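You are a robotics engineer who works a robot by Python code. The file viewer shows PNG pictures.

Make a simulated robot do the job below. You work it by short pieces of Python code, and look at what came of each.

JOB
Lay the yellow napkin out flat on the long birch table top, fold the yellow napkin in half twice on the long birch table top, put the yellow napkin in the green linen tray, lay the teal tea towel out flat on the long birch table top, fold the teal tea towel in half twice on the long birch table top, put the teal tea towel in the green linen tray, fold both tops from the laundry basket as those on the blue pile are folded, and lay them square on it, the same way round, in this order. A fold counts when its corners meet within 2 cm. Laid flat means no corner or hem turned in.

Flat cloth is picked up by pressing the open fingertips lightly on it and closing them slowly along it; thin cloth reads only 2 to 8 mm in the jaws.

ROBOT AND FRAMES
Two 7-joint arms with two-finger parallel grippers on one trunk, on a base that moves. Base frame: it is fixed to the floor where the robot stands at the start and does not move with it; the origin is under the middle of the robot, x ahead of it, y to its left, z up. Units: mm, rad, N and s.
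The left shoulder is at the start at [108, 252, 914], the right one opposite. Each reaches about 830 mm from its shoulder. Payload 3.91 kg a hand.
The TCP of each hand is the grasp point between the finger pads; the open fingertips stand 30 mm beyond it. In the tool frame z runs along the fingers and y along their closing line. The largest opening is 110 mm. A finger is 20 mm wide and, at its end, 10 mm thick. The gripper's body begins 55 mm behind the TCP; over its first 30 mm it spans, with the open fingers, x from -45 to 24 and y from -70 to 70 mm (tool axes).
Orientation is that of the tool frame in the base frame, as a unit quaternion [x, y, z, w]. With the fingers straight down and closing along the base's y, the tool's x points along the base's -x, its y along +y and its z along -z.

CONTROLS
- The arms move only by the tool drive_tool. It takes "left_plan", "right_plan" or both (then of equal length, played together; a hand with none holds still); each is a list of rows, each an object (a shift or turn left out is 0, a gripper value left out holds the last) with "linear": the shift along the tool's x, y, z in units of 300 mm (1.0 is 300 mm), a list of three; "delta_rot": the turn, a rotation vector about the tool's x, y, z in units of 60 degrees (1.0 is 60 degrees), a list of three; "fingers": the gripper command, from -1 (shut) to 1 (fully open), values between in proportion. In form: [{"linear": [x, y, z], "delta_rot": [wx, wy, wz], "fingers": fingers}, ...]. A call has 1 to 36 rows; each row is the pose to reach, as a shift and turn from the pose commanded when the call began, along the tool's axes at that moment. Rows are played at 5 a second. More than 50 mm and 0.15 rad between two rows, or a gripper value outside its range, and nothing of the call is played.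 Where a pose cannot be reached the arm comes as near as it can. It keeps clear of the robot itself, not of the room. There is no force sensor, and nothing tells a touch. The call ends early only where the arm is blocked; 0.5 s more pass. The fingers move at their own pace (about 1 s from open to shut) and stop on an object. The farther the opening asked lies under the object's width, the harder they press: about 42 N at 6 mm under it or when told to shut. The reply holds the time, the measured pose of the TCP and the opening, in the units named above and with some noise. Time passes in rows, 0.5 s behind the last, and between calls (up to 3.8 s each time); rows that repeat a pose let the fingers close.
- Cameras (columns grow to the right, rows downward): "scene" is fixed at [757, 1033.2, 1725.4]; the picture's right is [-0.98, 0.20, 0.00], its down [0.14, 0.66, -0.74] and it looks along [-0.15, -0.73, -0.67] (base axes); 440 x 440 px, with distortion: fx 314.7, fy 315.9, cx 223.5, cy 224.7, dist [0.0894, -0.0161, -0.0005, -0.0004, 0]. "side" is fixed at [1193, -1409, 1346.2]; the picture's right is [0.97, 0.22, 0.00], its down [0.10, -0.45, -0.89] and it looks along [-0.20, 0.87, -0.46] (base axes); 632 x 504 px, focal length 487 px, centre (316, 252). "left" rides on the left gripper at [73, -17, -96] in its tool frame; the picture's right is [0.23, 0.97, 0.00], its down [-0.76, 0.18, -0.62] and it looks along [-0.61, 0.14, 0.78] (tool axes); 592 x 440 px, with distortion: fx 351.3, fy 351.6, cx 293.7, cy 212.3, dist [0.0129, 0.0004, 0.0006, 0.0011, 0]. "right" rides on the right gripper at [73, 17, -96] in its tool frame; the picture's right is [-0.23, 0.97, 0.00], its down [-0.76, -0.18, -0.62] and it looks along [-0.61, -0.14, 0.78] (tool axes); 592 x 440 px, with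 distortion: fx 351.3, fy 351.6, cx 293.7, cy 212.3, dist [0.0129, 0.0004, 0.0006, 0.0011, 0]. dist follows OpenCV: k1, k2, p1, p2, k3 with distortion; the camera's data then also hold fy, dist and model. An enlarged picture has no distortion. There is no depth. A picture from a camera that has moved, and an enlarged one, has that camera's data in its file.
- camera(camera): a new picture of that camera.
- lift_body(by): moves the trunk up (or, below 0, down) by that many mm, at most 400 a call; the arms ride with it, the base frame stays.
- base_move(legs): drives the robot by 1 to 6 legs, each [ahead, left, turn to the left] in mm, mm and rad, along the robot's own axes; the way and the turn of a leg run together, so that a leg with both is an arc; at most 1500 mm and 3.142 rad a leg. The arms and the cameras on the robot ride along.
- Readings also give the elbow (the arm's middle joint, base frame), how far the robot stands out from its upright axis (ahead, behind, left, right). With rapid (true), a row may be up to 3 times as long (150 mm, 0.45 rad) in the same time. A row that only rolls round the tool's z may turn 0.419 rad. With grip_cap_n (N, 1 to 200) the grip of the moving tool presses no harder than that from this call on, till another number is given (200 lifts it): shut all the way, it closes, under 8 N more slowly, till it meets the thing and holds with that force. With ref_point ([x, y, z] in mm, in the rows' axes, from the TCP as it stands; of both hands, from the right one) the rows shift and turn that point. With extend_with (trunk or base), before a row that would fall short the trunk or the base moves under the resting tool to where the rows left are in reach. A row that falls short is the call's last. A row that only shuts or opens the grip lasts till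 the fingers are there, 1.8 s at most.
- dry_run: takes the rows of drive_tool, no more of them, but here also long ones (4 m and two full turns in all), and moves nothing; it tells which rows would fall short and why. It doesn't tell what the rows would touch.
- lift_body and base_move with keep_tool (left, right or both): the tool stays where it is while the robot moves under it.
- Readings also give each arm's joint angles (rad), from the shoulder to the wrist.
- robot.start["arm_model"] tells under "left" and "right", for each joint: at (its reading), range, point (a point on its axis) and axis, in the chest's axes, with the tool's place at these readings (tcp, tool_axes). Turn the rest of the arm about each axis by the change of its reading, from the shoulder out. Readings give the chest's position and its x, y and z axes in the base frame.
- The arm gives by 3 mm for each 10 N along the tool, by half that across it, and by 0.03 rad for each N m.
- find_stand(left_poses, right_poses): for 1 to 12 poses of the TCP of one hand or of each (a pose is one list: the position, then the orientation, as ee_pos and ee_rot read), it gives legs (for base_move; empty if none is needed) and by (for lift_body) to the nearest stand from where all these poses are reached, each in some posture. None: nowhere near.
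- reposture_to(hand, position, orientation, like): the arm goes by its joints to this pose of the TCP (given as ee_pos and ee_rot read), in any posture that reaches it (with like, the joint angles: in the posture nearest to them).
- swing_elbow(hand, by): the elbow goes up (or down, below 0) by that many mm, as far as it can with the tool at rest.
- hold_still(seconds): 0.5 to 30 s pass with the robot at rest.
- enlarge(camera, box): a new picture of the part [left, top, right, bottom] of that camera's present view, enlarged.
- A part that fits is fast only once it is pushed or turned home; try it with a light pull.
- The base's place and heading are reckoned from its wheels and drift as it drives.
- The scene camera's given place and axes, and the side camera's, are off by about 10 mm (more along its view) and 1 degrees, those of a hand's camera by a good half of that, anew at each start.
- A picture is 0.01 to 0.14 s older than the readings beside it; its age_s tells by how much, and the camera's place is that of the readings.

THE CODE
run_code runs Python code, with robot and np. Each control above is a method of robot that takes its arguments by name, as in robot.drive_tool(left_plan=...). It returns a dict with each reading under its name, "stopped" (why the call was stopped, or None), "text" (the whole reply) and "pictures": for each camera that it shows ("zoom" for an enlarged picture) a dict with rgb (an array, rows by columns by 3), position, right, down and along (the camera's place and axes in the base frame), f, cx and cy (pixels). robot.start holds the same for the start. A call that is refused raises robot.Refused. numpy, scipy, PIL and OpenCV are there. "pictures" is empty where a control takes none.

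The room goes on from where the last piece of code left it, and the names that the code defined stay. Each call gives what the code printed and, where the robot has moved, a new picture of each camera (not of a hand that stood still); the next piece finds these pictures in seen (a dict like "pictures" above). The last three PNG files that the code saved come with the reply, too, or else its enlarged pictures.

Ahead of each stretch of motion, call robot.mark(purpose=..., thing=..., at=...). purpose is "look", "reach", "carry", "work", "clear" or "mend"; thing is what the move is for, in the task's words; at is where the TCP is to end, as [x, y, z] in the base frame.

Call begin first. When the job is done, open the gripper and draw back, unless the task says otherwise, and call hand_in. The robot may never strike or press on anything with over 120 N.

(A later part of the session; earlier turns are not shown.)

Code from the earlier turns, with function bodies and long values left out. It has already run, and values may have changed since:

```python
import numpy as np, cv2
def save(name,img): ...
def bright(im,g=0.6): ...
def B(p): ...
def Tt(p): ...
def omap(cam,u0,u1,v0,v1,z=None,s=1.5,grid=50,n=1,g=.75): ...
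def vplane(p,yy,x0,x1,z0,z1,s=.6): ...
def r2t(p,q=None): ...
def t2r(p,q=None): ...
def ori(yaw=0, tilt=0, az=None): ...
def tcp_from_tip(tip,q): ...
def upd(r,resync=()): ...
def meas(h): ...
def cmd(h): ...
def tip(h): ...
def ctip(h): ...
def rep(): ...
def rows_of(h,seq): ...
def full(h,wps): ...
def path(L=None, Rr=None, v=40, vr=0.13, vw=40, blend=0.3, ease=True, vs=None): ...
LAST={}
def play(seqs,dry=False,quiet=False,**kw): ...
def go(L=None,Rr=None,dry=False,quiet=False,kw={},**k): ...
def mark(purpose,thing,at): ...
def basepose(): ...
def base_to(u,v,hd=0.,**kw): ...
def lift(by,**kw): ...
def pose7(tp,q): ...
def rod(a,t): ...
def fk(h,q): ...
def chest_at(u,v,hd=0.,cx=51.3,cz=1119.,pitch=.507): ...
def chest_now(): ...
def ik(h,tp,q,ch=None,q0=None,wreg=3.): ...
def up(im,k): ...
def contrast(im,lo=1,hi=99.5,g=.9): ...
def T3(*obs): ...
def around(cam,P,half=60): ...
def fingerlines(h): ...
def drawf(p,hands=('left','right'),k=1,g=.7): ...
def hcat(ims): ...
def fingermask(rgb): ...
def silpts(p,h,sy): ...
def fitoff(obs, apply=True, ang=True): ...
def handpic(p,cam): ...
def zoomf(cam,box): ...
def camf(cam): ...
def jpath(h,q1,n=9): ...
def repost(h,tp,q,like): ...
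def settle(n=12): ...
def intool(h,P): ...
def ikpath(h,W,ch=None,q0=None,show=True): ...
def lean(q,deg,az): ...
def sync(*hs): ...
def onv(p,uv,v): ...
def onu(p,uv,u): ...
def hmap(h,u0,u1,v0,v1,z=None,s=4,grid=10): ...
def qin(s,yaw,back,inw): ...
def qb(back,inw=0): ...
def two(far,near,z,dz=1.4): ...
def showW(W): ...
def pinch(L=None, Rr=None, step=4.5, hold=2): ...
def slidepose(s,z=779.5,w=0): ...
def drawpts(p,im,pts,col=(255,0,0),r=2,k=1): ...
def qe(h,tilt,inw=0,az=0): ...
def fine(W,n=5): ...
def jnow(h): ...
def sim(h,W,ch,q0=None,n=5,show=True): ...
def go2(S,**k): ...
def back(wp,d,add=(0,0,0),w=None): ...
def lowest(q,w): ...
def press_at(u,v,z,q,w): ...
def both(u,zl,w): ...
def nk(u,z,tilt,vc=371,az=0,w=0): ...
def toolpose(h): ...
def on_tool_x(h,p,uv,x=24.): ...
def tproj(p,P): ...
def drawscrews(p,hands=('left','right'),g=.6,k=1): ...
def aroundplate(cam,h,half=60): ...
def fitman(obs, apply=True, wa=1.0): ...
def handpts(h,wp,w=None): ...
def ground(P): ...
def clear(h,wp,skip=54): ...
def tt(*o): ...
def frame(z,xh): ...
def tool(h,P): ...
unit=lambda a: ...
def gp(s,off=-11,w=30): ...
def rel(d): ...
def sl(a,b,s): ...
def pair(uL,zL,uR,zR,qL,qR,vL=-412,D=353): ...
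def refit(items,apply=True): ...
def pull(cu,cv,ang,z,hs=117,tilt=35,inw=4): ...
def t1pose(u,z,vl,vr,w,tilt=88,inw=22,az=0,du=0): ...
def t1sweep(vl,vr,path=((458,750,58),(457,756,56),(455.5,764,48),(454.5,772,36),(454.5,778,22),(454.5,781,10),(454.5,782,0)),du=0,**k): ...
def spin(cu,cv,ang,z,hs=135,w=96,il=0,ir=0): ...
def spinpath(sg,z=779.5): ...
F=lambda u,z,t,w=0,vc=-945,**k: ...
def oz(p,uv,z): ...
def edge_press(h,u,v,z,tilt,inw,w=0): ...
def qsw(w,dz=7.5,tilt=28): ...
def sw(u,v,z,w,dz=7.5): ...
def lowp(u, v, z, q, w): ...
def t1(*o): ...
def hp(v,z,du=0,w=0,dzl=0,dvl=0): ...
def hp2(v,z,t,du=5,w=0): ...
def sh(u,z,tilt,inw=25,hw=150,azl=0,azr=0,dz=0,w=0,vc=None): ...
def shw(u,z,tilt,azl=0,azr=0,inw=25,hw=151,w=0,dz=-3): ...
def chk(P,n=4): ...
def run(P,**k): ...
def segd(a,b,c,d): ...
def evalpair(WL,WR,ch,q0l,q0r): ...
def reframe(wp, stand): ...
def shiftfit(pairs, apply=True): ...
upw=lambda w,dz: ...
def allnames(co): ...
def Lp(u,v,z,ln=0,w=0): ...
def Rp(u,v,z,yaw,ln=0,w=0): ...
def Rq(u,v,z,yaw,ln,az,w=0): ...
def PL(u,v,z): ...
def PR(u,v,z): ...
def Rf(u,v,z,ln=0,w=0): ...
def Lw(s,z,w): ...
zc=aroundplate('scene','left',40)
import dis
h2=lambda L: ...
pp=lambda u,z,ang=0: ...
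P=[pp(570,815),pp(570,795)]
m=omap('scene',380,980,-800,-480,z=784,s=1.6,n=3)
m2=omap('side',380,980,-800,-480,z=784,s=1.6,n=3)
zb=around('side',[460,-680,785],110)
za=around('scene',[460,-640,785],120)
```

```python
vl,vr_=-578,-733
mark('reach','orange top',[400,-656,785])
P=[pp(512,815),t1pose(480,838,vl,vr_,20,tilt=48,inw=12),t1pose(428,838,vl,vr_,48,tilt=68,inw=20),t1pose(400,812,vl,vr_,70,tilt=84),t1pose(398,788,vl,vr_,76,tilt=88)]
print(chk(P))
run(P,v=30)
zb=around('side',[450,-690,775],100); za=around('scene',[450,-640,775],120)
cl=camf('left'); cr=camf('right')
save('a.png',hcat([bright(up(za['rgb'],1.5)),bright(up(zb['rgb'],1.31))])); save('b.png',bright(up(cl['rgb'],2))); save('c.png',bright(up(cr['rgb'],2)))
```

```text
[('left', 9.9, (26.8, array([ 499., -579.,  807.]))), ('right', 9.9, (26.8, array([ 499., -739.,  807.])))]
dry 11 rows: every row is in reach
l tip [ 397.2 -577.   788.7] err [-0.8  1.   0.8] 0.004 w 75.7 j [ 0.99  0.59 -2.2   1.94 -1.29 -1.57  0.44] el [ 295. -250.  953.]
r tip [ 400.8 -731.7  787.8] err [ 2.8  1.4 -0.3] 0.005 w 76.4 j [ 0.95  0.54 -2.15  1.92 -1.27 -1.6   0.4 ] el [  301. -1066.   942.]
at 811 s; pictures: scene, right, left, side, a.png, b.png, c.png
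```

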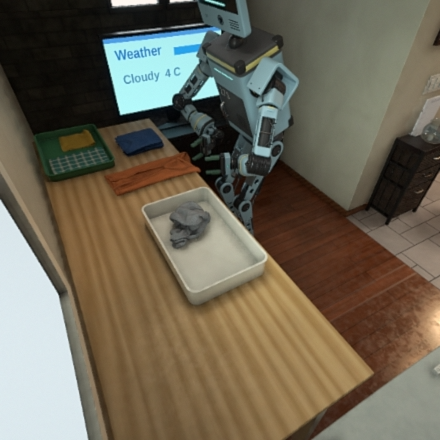

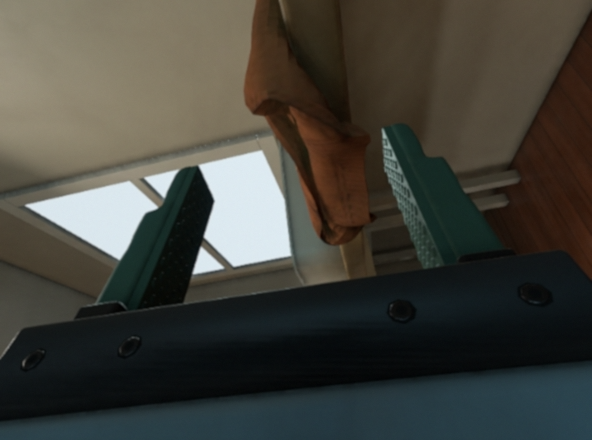

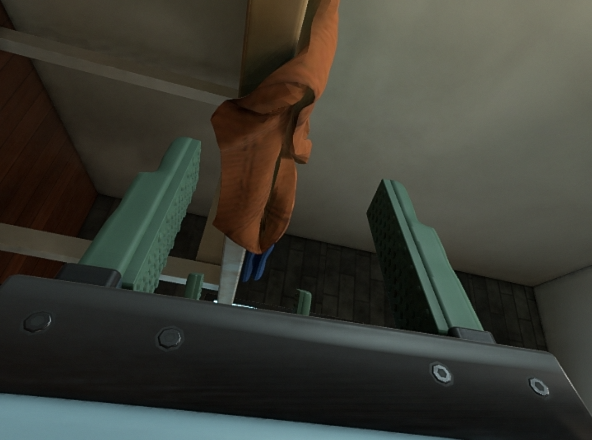

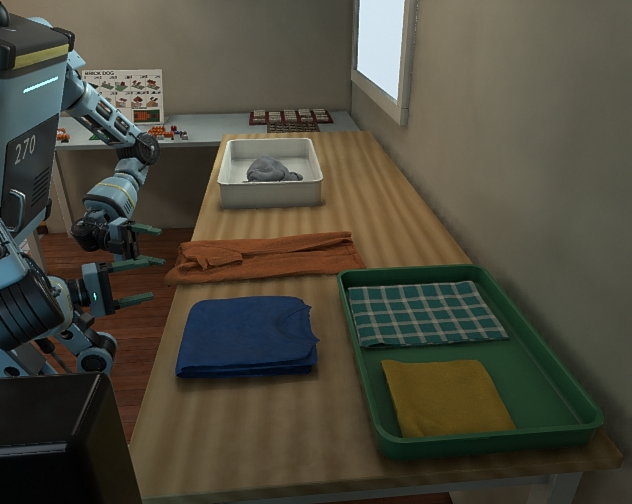

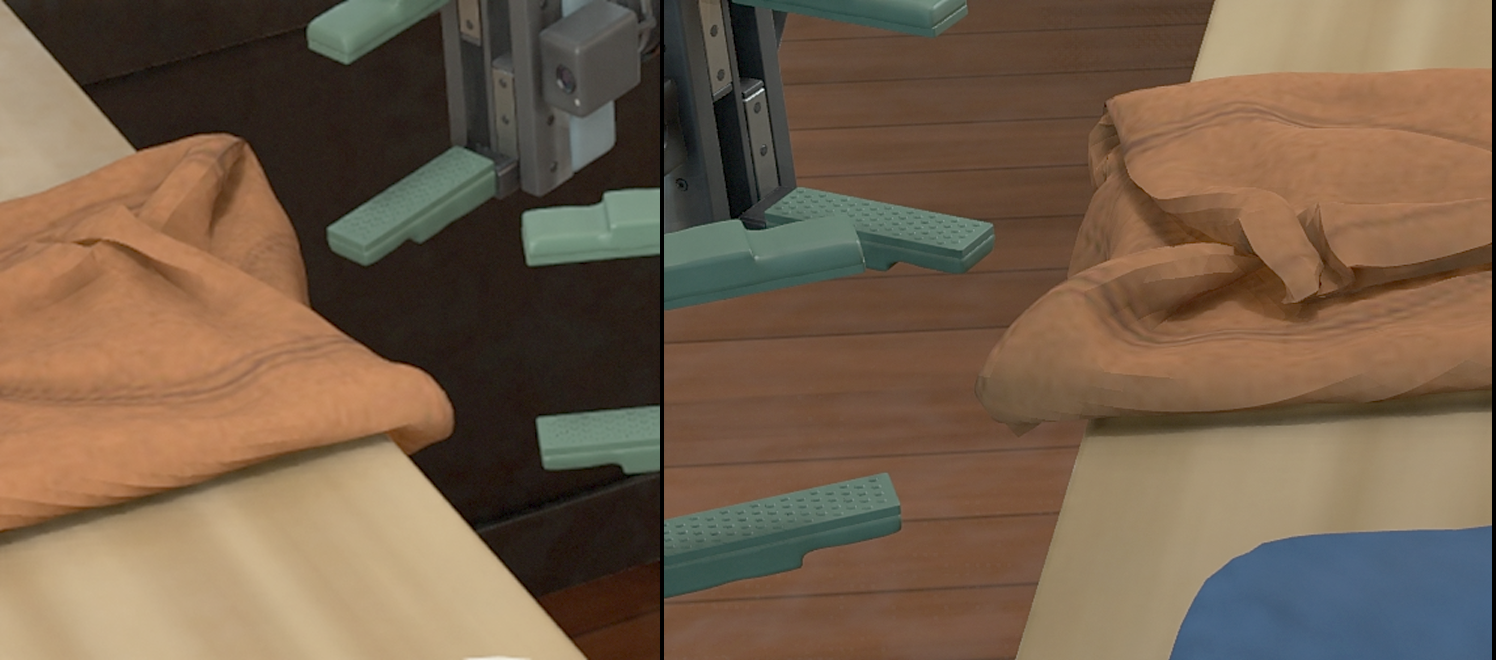

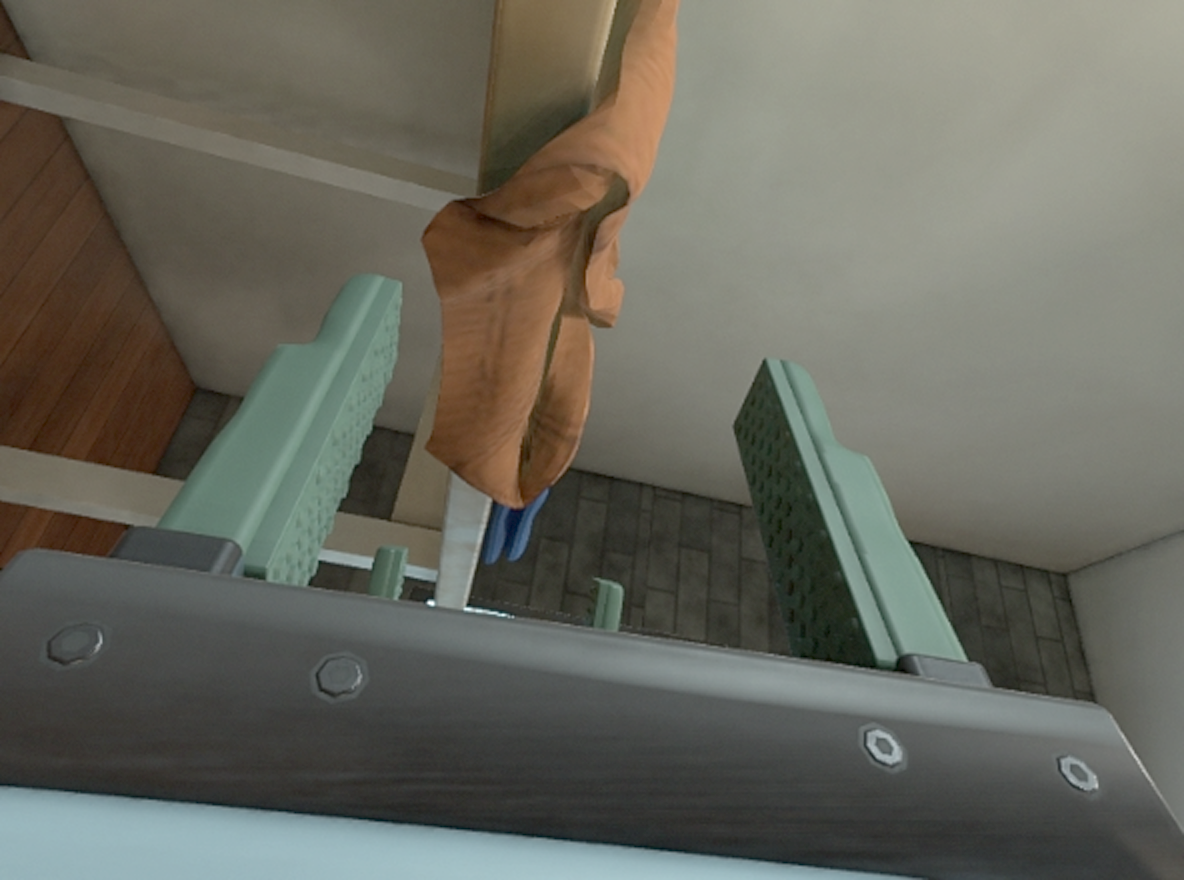

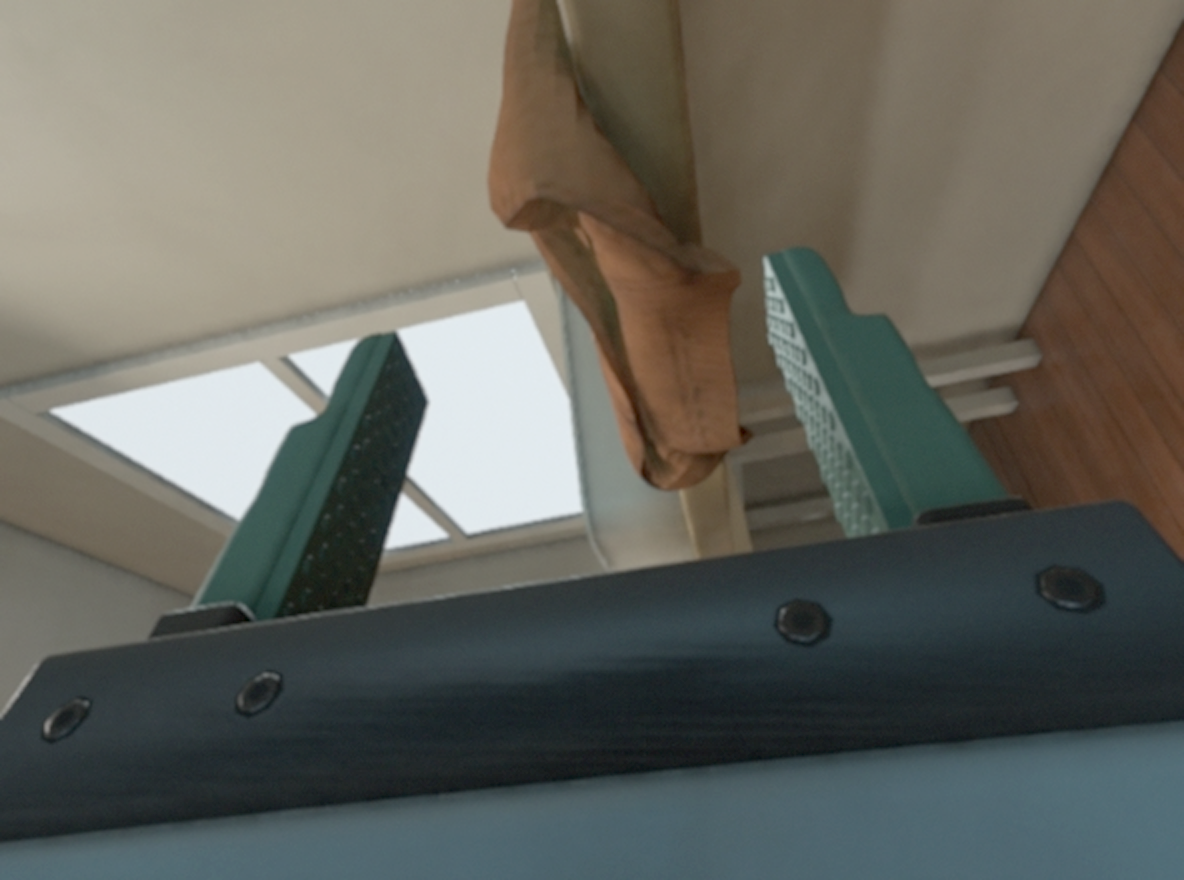

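```python
for n,a,b in [('Lcollar',(423,238),(752,434)),('Rcollar',(427,447),(738,275)),('Lcorner',(612,178),(665,486)),('Rcorner',(520,503),(510,220)),('Lcollar2',(455,202),(740,430))]:
    print(n,tt((cl,*a),(cr,*b)))
print('L nose at edge',onu(cl,(657/2,150/2),450), onu(cl,(520/2,175/2),455))
print('R nose at edge',onu(cr,(490/2,170/2),450), onu(cr,(600/2,130/2),455))
```

```text
Lcollar (array([ 440.8, -598.2,  745. ]), array([0.3, 0.3]))
Rcollar (array([ 433.2, -703.9,  749.5]), array([0.3, 0.3]))
Lcorner (array([ 441.3, -564.1,  785.7]), array([2.3, 2.3]))
Rcorner (array([ 433.1, -741.4,  795.5]), array([4.4, 4.4]))
Lcollar2 (array([ 448. , -590.4,  749.9]), array([1.9, 1.9]))
L nose at edge [ 450.  -560.7  797.1] [ 455.  -582.4  766.8]
R nose at edge [ 450.  -741.6  803.6] [ 455.  -740.7  776.2]
at 811 s; pictures: none, as the robot has not moved
```

```python
vl,vr_=-571.5,-735
mark('reach','orange top',[456,-653,782])
sw_=t1sweep(vl,vr_,path=((459,750,68),(458.5,758,60),(457.5,766,48),(456.5,773,36),(456.5,778,22),(456.5,781,10),(456.5,782.5,0)))
P=[t1pose(430,785,vl,vr_,72),sw_[0]]
run(P,v=18)
go(L=[p[0] for p in sw_[1:]]+[sw_[-1][0]],Rr=[p[1] for p in sw_[1:]]+[sw_[-1][1]],v=6,vw=9)
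zb=around('side',[450,-690,775],100); za=around('scene',[450,-640,775],120)
cl=camf('left'); cr=camf('right')
save('a.png',hcat([bright(up(za['rgb'],1.5)),bright(up(zb['rgb'],1.31))])); save('b.png',bright(up(cl['rgb'],2))); save('c.png',bright(up(cr['rgb'],2)))
```

```text
dry 5 rows: every row is in reach
l tip [ 458.5 -570.2  783.8] err [-0.4  1.4 -0.2] 0.005 w 67.6 j [ 1.08  0.6  -2.15  1.87 -1.22 -1.46  0.54] el [ 315. -240.  970.]
r tip [ 460.8 -735.   783.4] err [ 1.7  0.1 -0.7] 0.005 w 68.4 j [ 1.02  0.56 -2.08  1.86 -1.2  -1.48  0.48] el [  320. -1068.   954.]
l tip [ 457.  -571.5  782.4] err [ 0.5  0.2 -0.1] 0.006 w 4.8 j [ 1.06  0.61 -2.14  1.87 -1.22 -1.46  0.54] el [ 310. -243.  967.]
r tip [ 460.5 -733.5  769.1] err [  4.1   1.4 -12.2] 0.045 w 28.4 j [ 1.02  0.55 -2.09  1.83 -1.16 -1.46  0.52] el [  318. -1069.   954.]
at 826 s; pictures: scene, right, left, side, a.png, b.png, c.png
```

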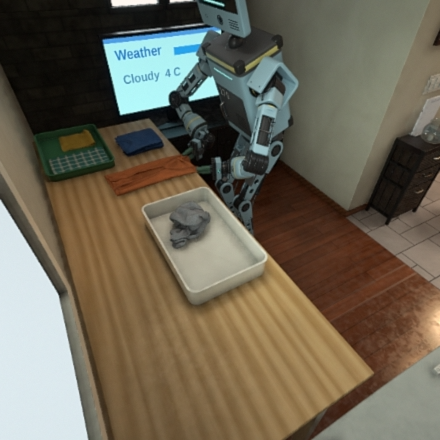

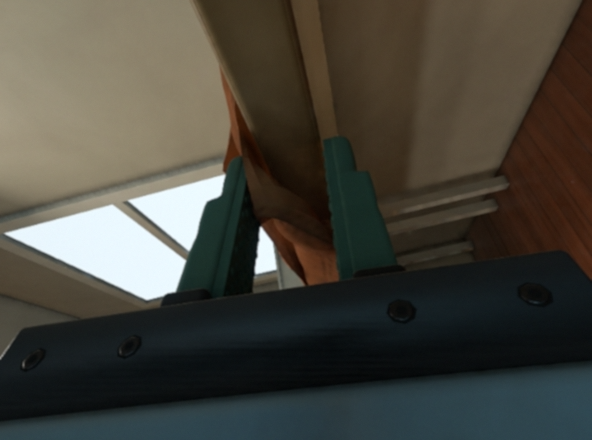

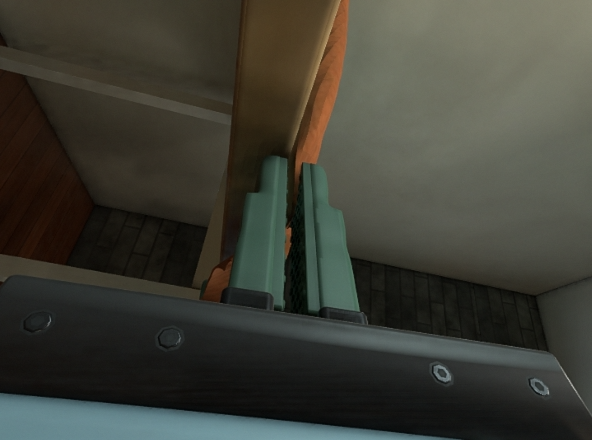

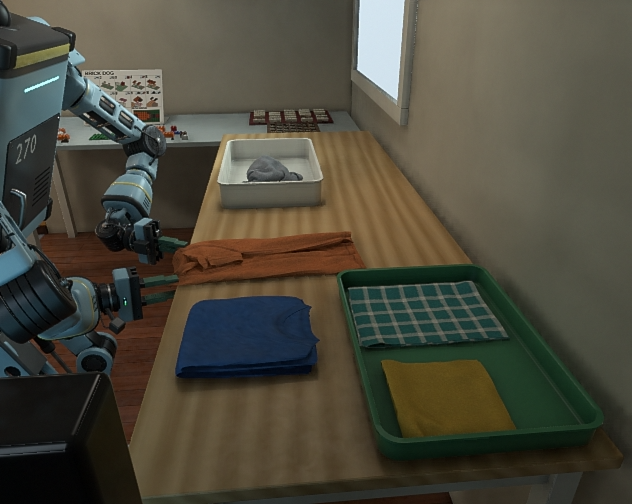

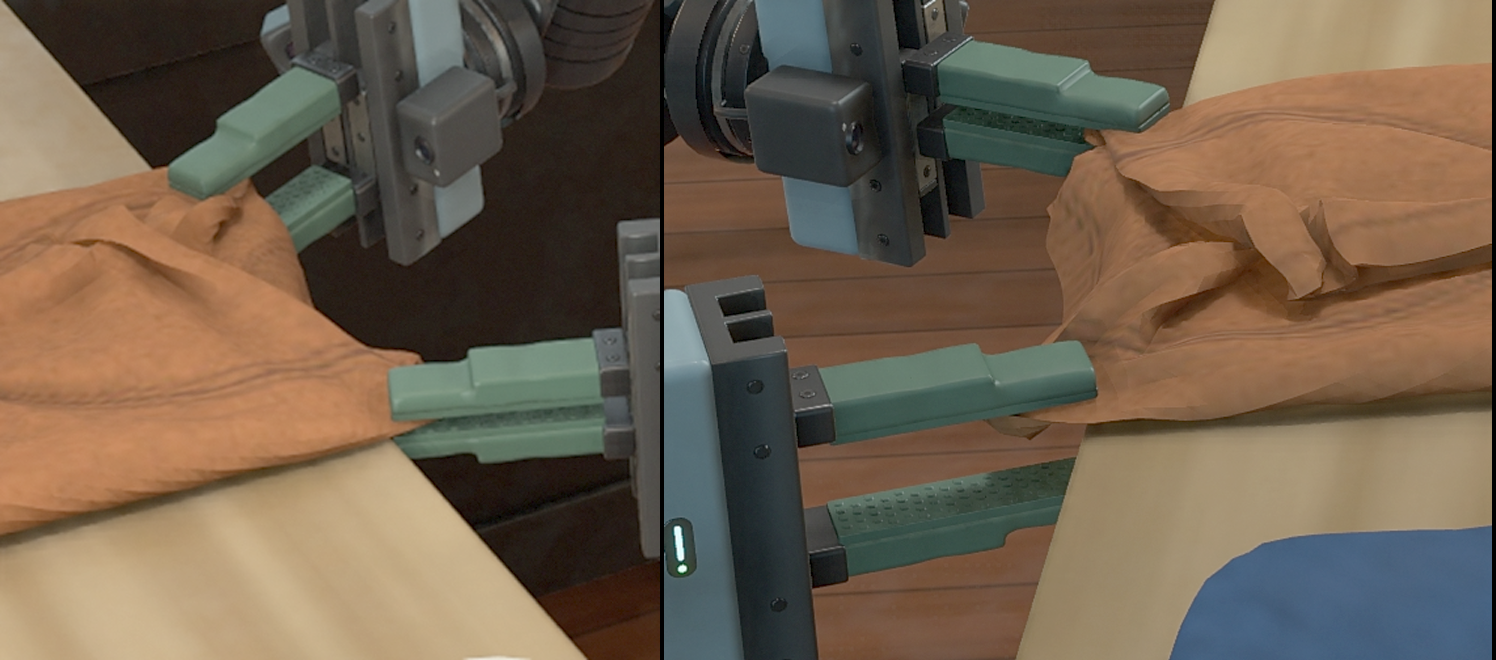

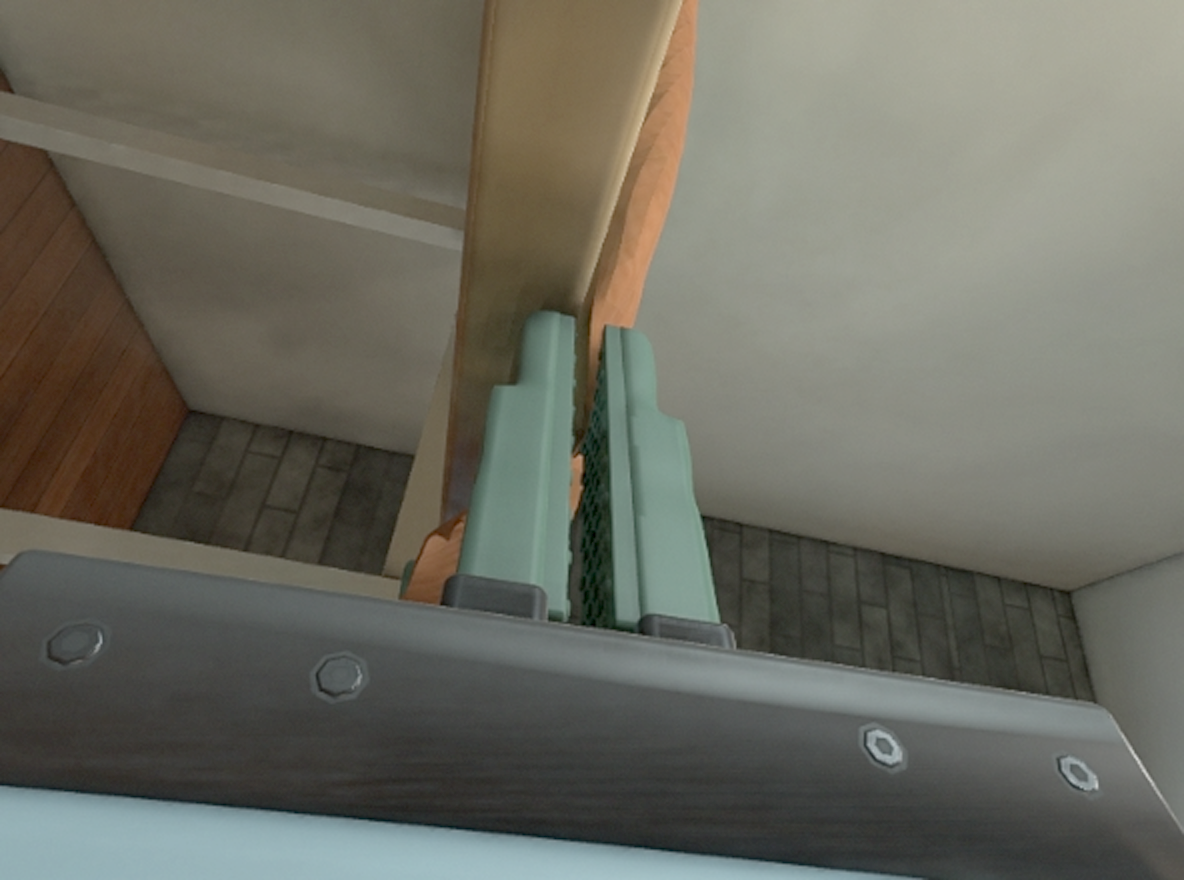

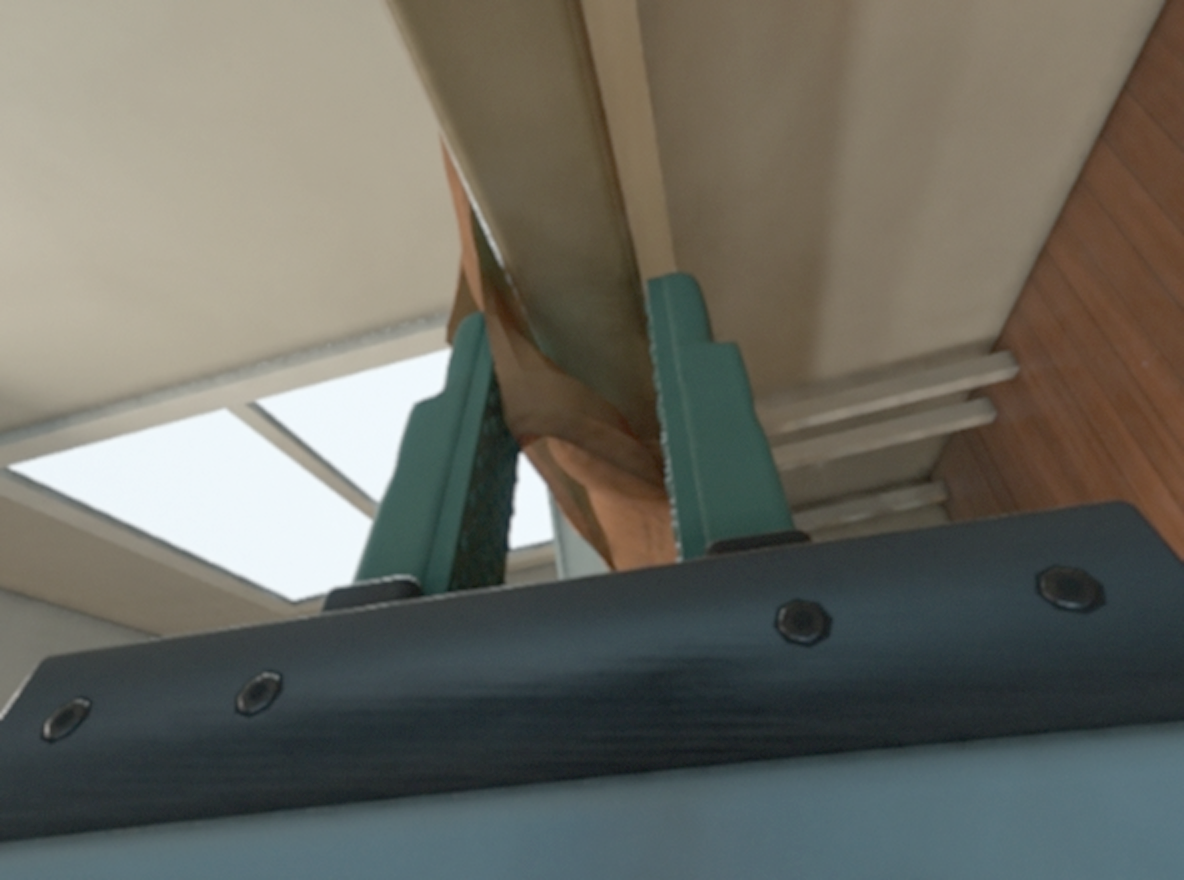

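```python
print(LAST['text'] if isinstance(LAST,dict) and 'text' in LAST else LAST)
print(ctip('right'),tip('right'),ctip('left'))
```

```text
{'r': {'stopped': None, 'text': "t: 824.2\nleft_ee_pos: [575.5, -395.2, 783.4]\nleft_ee_rot: [0.528, 0.488, 0.465, 0.516]\nleft_grip_width: 4.8\nleft_joint angles: [1.063, 0.606, -2.142, 1.868, -1.223, -1.459, 0.538]\nleft_elbow: [368.4, -127.3, 967.4]\nright_ee_pos: [633.3, -570.7, 771.3]\nright_ee_rot: [0.658, -0.323, 0.282, -0.619]\nright_grip_width: 28.4\nright_joint angles: [1.021, 0.552, -2.094, 1.833, -1.164, -1.456, 0.515]\nright_elbow: [618.7, -914.4, 953.5]\nleft joints allow a turn about the tool's z of: [3.665, -2.443]\nright joints allow a turn about the tool's z of: [2.618, -3.665]\ntrunk travel left (down, up): [-453.0, 62.0]\nrobot x, y, heading: [284.9, -593.3, 0.314]\nstands out: [369.0, 280.0, 497.0, 479.0]\nchest position: [315.0, -587.0, 1202.6]\nchest axes: [[0.8926, 0.2911, -0.3444], [-0.3101, 0.9507, -0.0001], [0.3274, 0.1068, 0.9388]]", 't': 824.2, 'left_ee_pos': [575.5, -395.2, 783.4], 'left_ee_rot': [0.528, 0.488, 0.465, 0.516], 'left_grip_width': 4.8, 'left_joint angles': [1.063, 0.606, -2.142, 1.868, -1.223, -1.459, 0.538], 'left_elbow': [368.4, -127.3, 967.4], 'right_ee_pos': [633.3, -570.7, 771.3], 'right_ee_rot': [0.658, -0.323, 0.282, -0.619], 'right_grip_width': 28.4, 'right_joint angles': [1.021, 0.552, -2.094, 1.833, -1.164, -1.456, 0.515], 'right_elbow': [618.7, -914.4, 953.5], "left joints allow a turn about the tool's z of": [3.665, -2.443], "right joints allow a turn about the tool's z of": [2.618, -3.665], 'trunk travel left (down, up)': [-453.0, 62.0], 'robot x, y, heading': [284.9, -593.3, 0.314], 'stands out': [369.0, 280.0, 497.0, 479.0], 'chest position': [315.0, -587.0, 1202.6], 'chest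 axes': [[0.8926, 0.2911, -0.3444], [-0.3101, 0.9507, -0.0001], [0.3274, 0.1068, 0.9388]], 'pictures': {}}}
[ 456.5 -735.   782.5] [ 460.50816035 -733.49393753  769.06171076] [ 456.5 -571.5  782.5]
at 826 s; pictures: none, as the robot has not moved
```

```python
mark('mend','orange top',[453,-735,782])
go(Rr=[t1pose(456.5,781,vl,vr_,60)[1],t1pose(456.5,781,vl,vr_,60)[1],t1pose(452,781,vl,vr_,60)[1]],v=6,vw=25)
cr=camf('right'); zb=around('side',[450,-720,775],70)
save('a.png',bright(up(cr['rgb'],2))); save('b.png',bright(up(zb['rgb'],1.5)))
```

```text
l tip [ 456.8 -570.7  781.9] err [ 0.4  1.1 -0.6] 0.009 w 4.8 j [ 1.06  0.61 -2.14  1.87 -1.22 -1.46  0.54] el [ 311. -243.  969.]
r tip [ 454.4 -733.7  780.4] err [ 2.3  1.4 -0.6] 0.005 w 60.2 j [ 1.01  0.55 -2.09  1.85 -1.2  -1.49  0.48] el [  323. -1068.   952.]
at 834 s; pictures: scene, right, side, a.png, b.png
```

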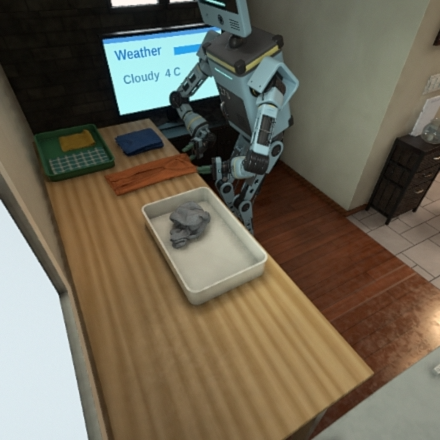

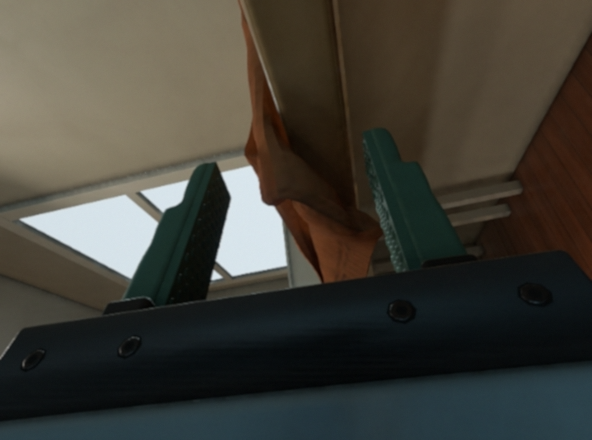

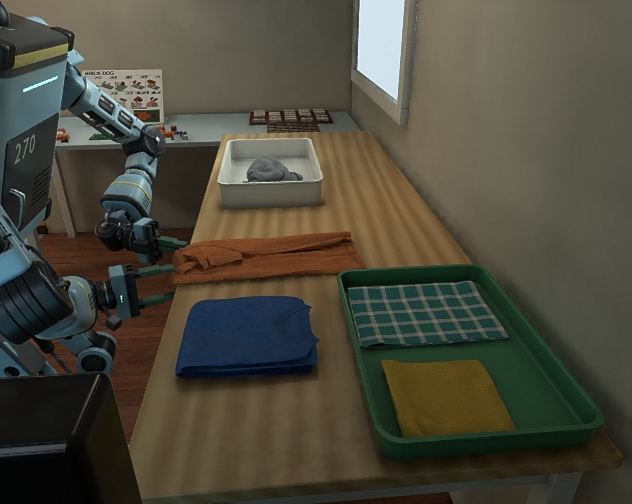

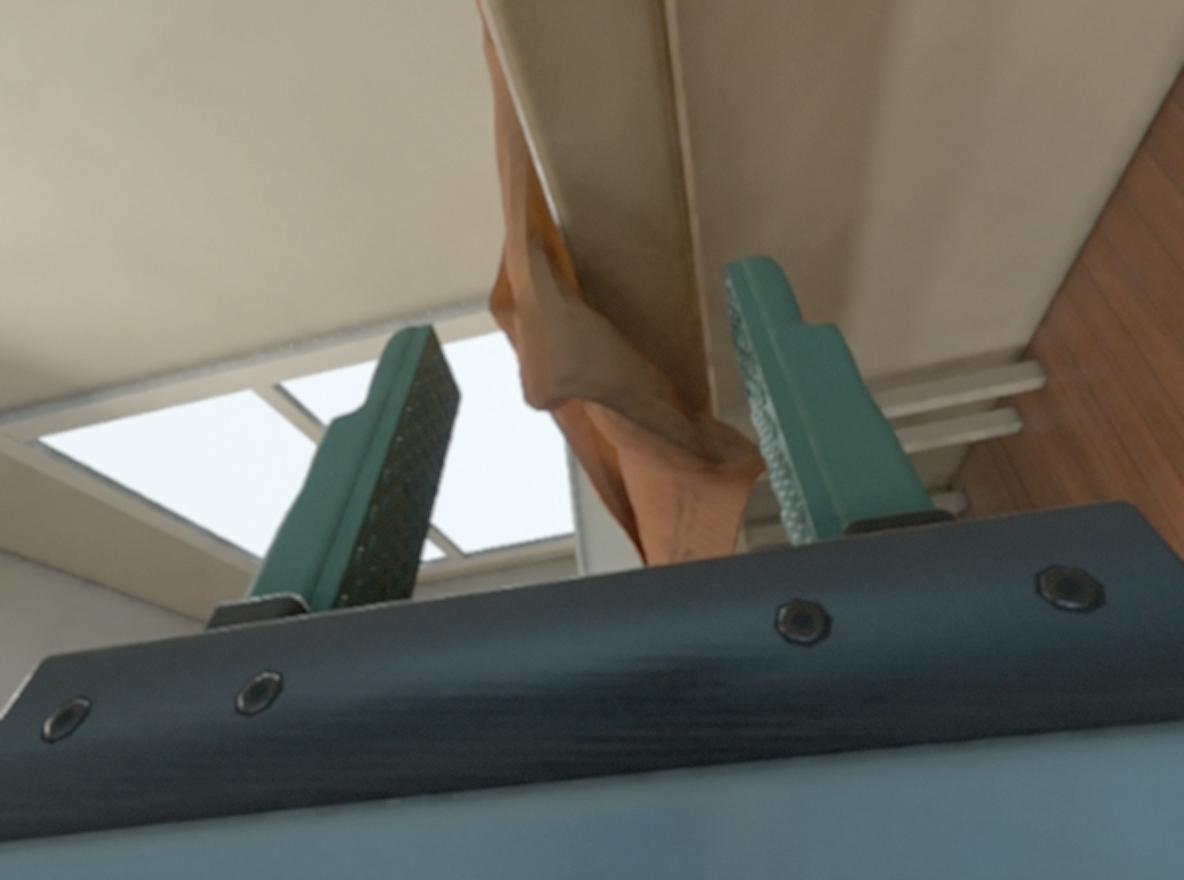

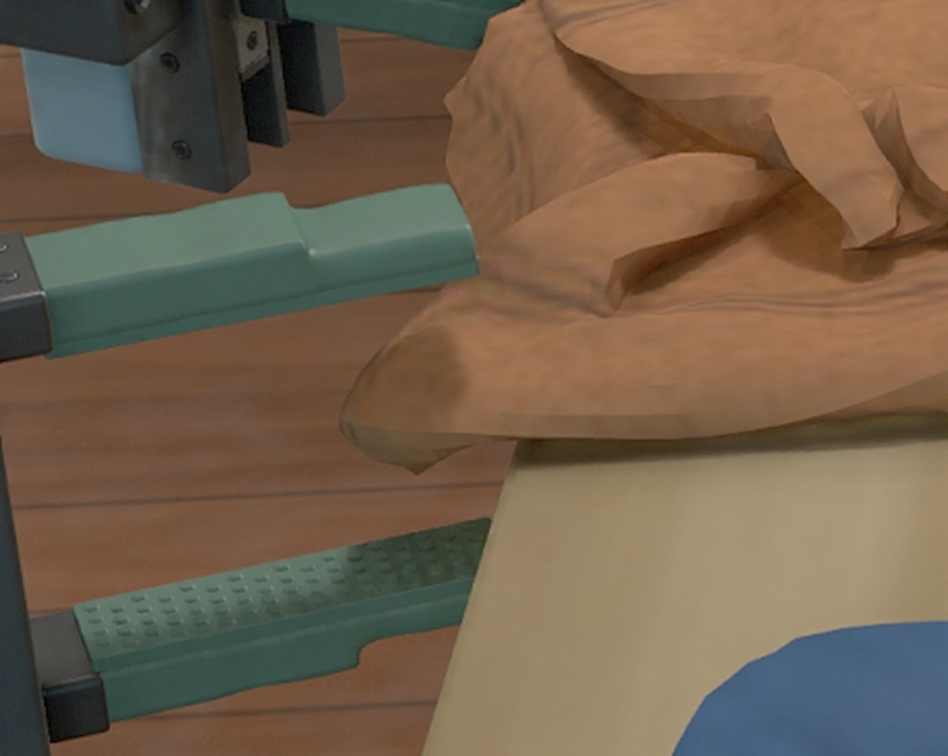

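```python
sw_=t1sweep(vl,-737,path=((452.5,758,54),(452.5,766,44),(452.5,773,34),(452.5,778,22),(452.5,781,10),(452.5,782.5,0)))
go(Rr=[p[1] for p in sw_],v=6,vw=9)
cr=camf('right'); zb=around('side',[450,-690,775],100)
save('a.png',bright(up(cr['rgb'],2))); save('b.png',bright(up(zb['rgb'],1.5)))
```

```text
l tip [ 456.8 -570.6  782.1] err [ 0.4  1.1 -0.3] 0.009 w 4.8 j [ 1.07  0.61 -2.14  1.87 -1.22 -1.46  0.53] el [ 311. -243.  969.]
r tip [ 455.9 -735.8  782.9] err [3.4 1.2 0.4] 0.003 w 4.3 j [ 1.01  0.56 -2.09  1.86 -1.2  -1.48  0.48] el [  318. -1071.   955.]
at 837 s; pictures: scene, right, side, a.png, b.png
```

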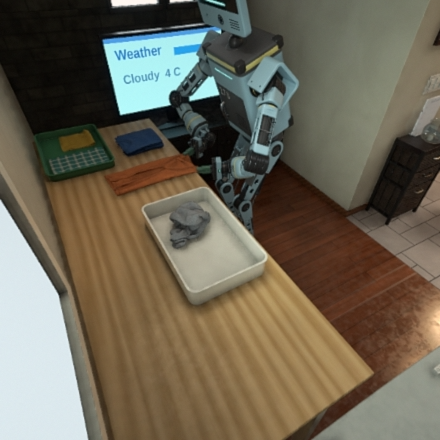

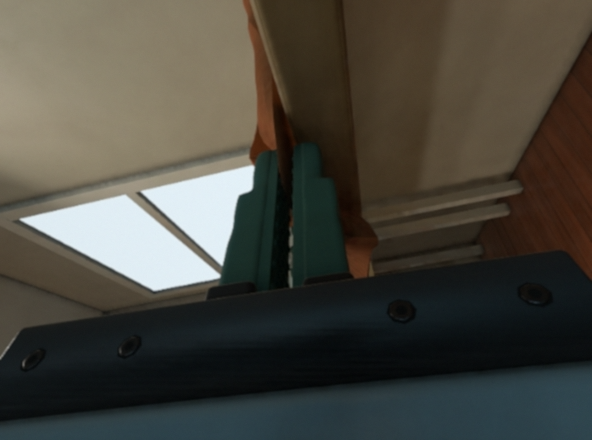

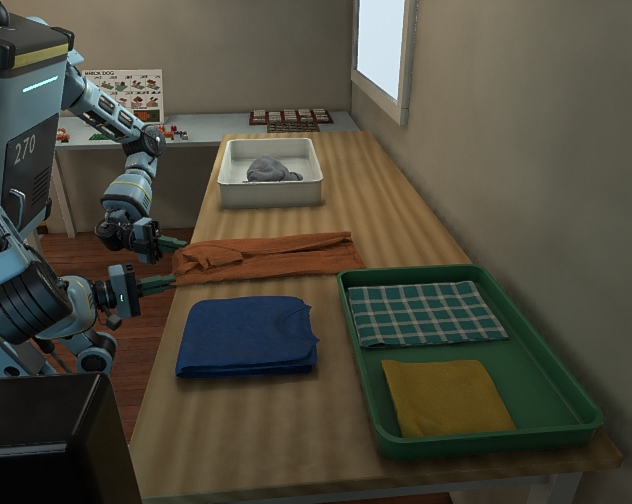

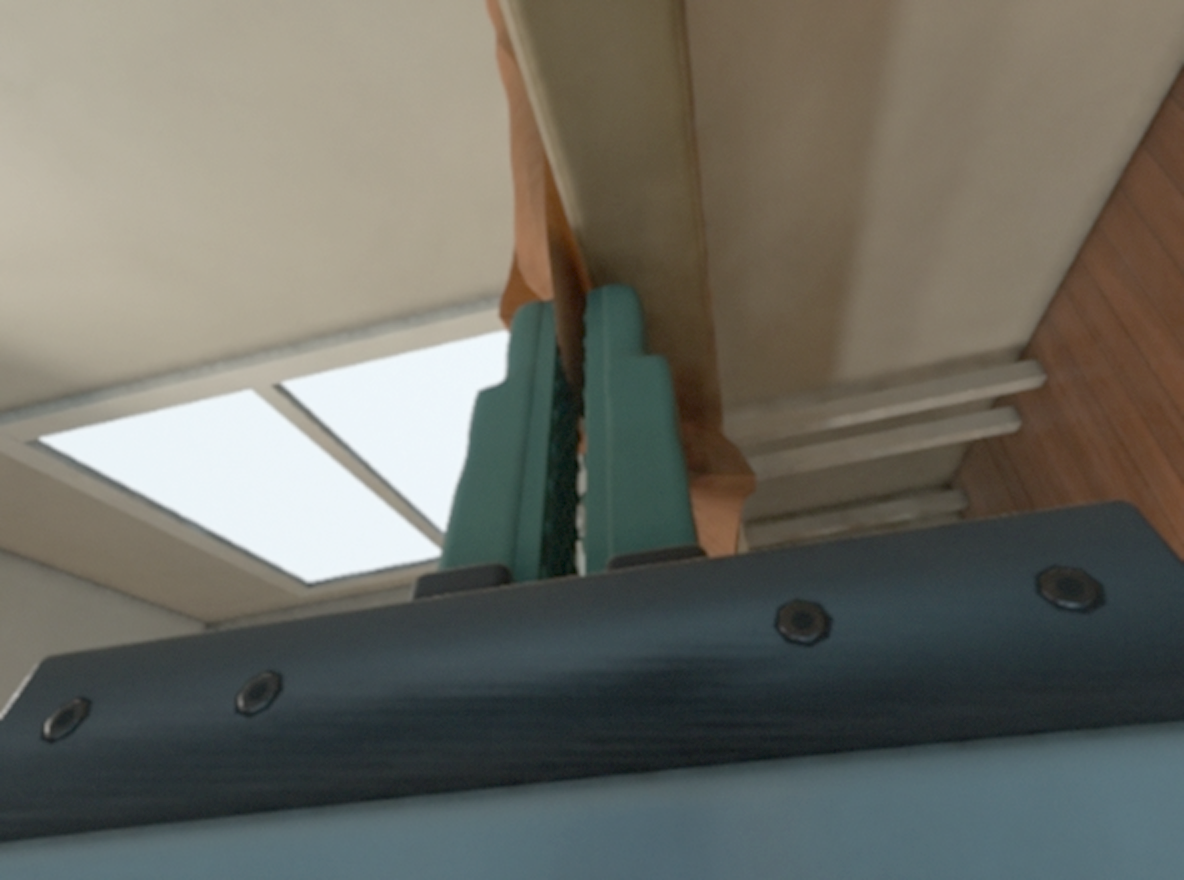

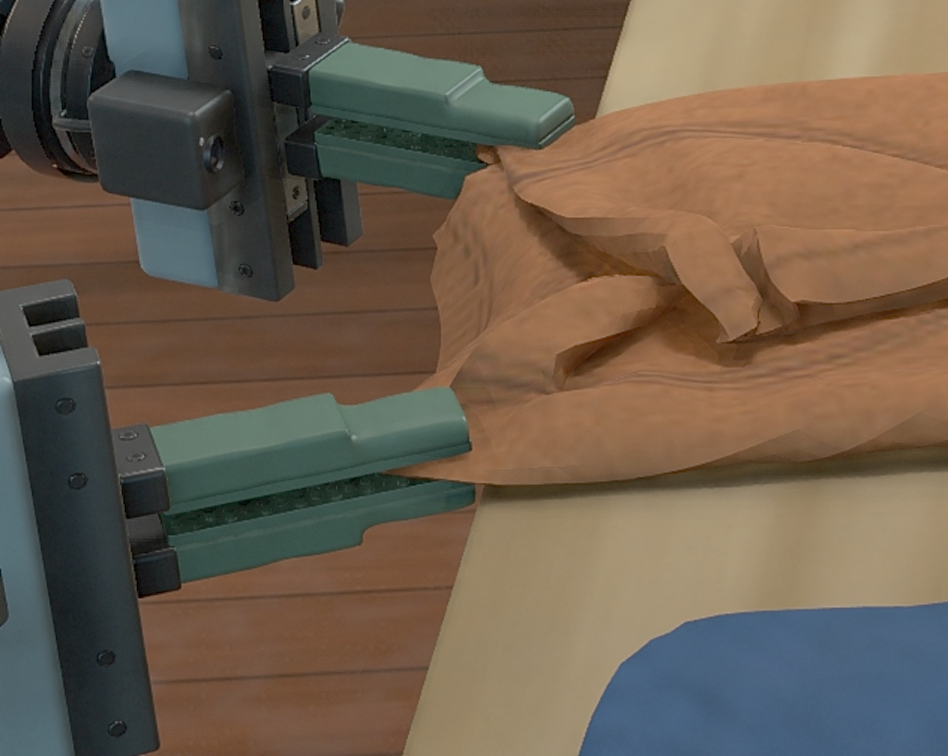

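```python
vl,vr_=-571.5,-737
def fp(u,z,t,dv=0,w=0,du=0):
    a=t1pose(u,z,vl+dv,vr_+dv,w,tilt=t)
    L=(np.array([u-du/2,vl+dv,z]),a[0][1],w); Rr=(np.array([u-3+du/2,vr_+dv,z]),a[1][1],w)
    return (L,Rr)
mark('work','orange top',[492,-654,943])
P=[fp(455,800,85),fp(470,845,62),fp(488,900,38),fp(492,943,14)]
print(chk(P))
run(P,v=26,vr=0.13)
zb=around('side',[660,-655,850],260); za=around('scene',[660,-655,850],260)
save('a.png',bright(up(za['rgb'],2))); save('b.png',bright(up(zb['rgb'],2)))
```

```text
[('left', 31.5, (98.2, array([ 464., -553.,  878.]))), ('right', 41.1, (102.6, array([ 464., -756.,  883.])))]
dry 12 rows: every row is in reach
l tip [ 492.8 -571.4  943.2] err [0.9 0.2 0.2] 0.005 w 4.5 j [ 1.93  0.81 -1.77  2.28  1.23 -1.02 -0.08] el [ 385. -192. 1191.]
r tip [ 489.5 -734.9  942.2] err [ 0.5  2.2 -0.8] 0.002 w 4.2 j [ 1.76  0.77 -1.59  2.3   1.15 -1.16 -0.01] el [  405. -1125.  1150.]
at 840 s; pictures: scene, right, left, side, a.png, b.png
```

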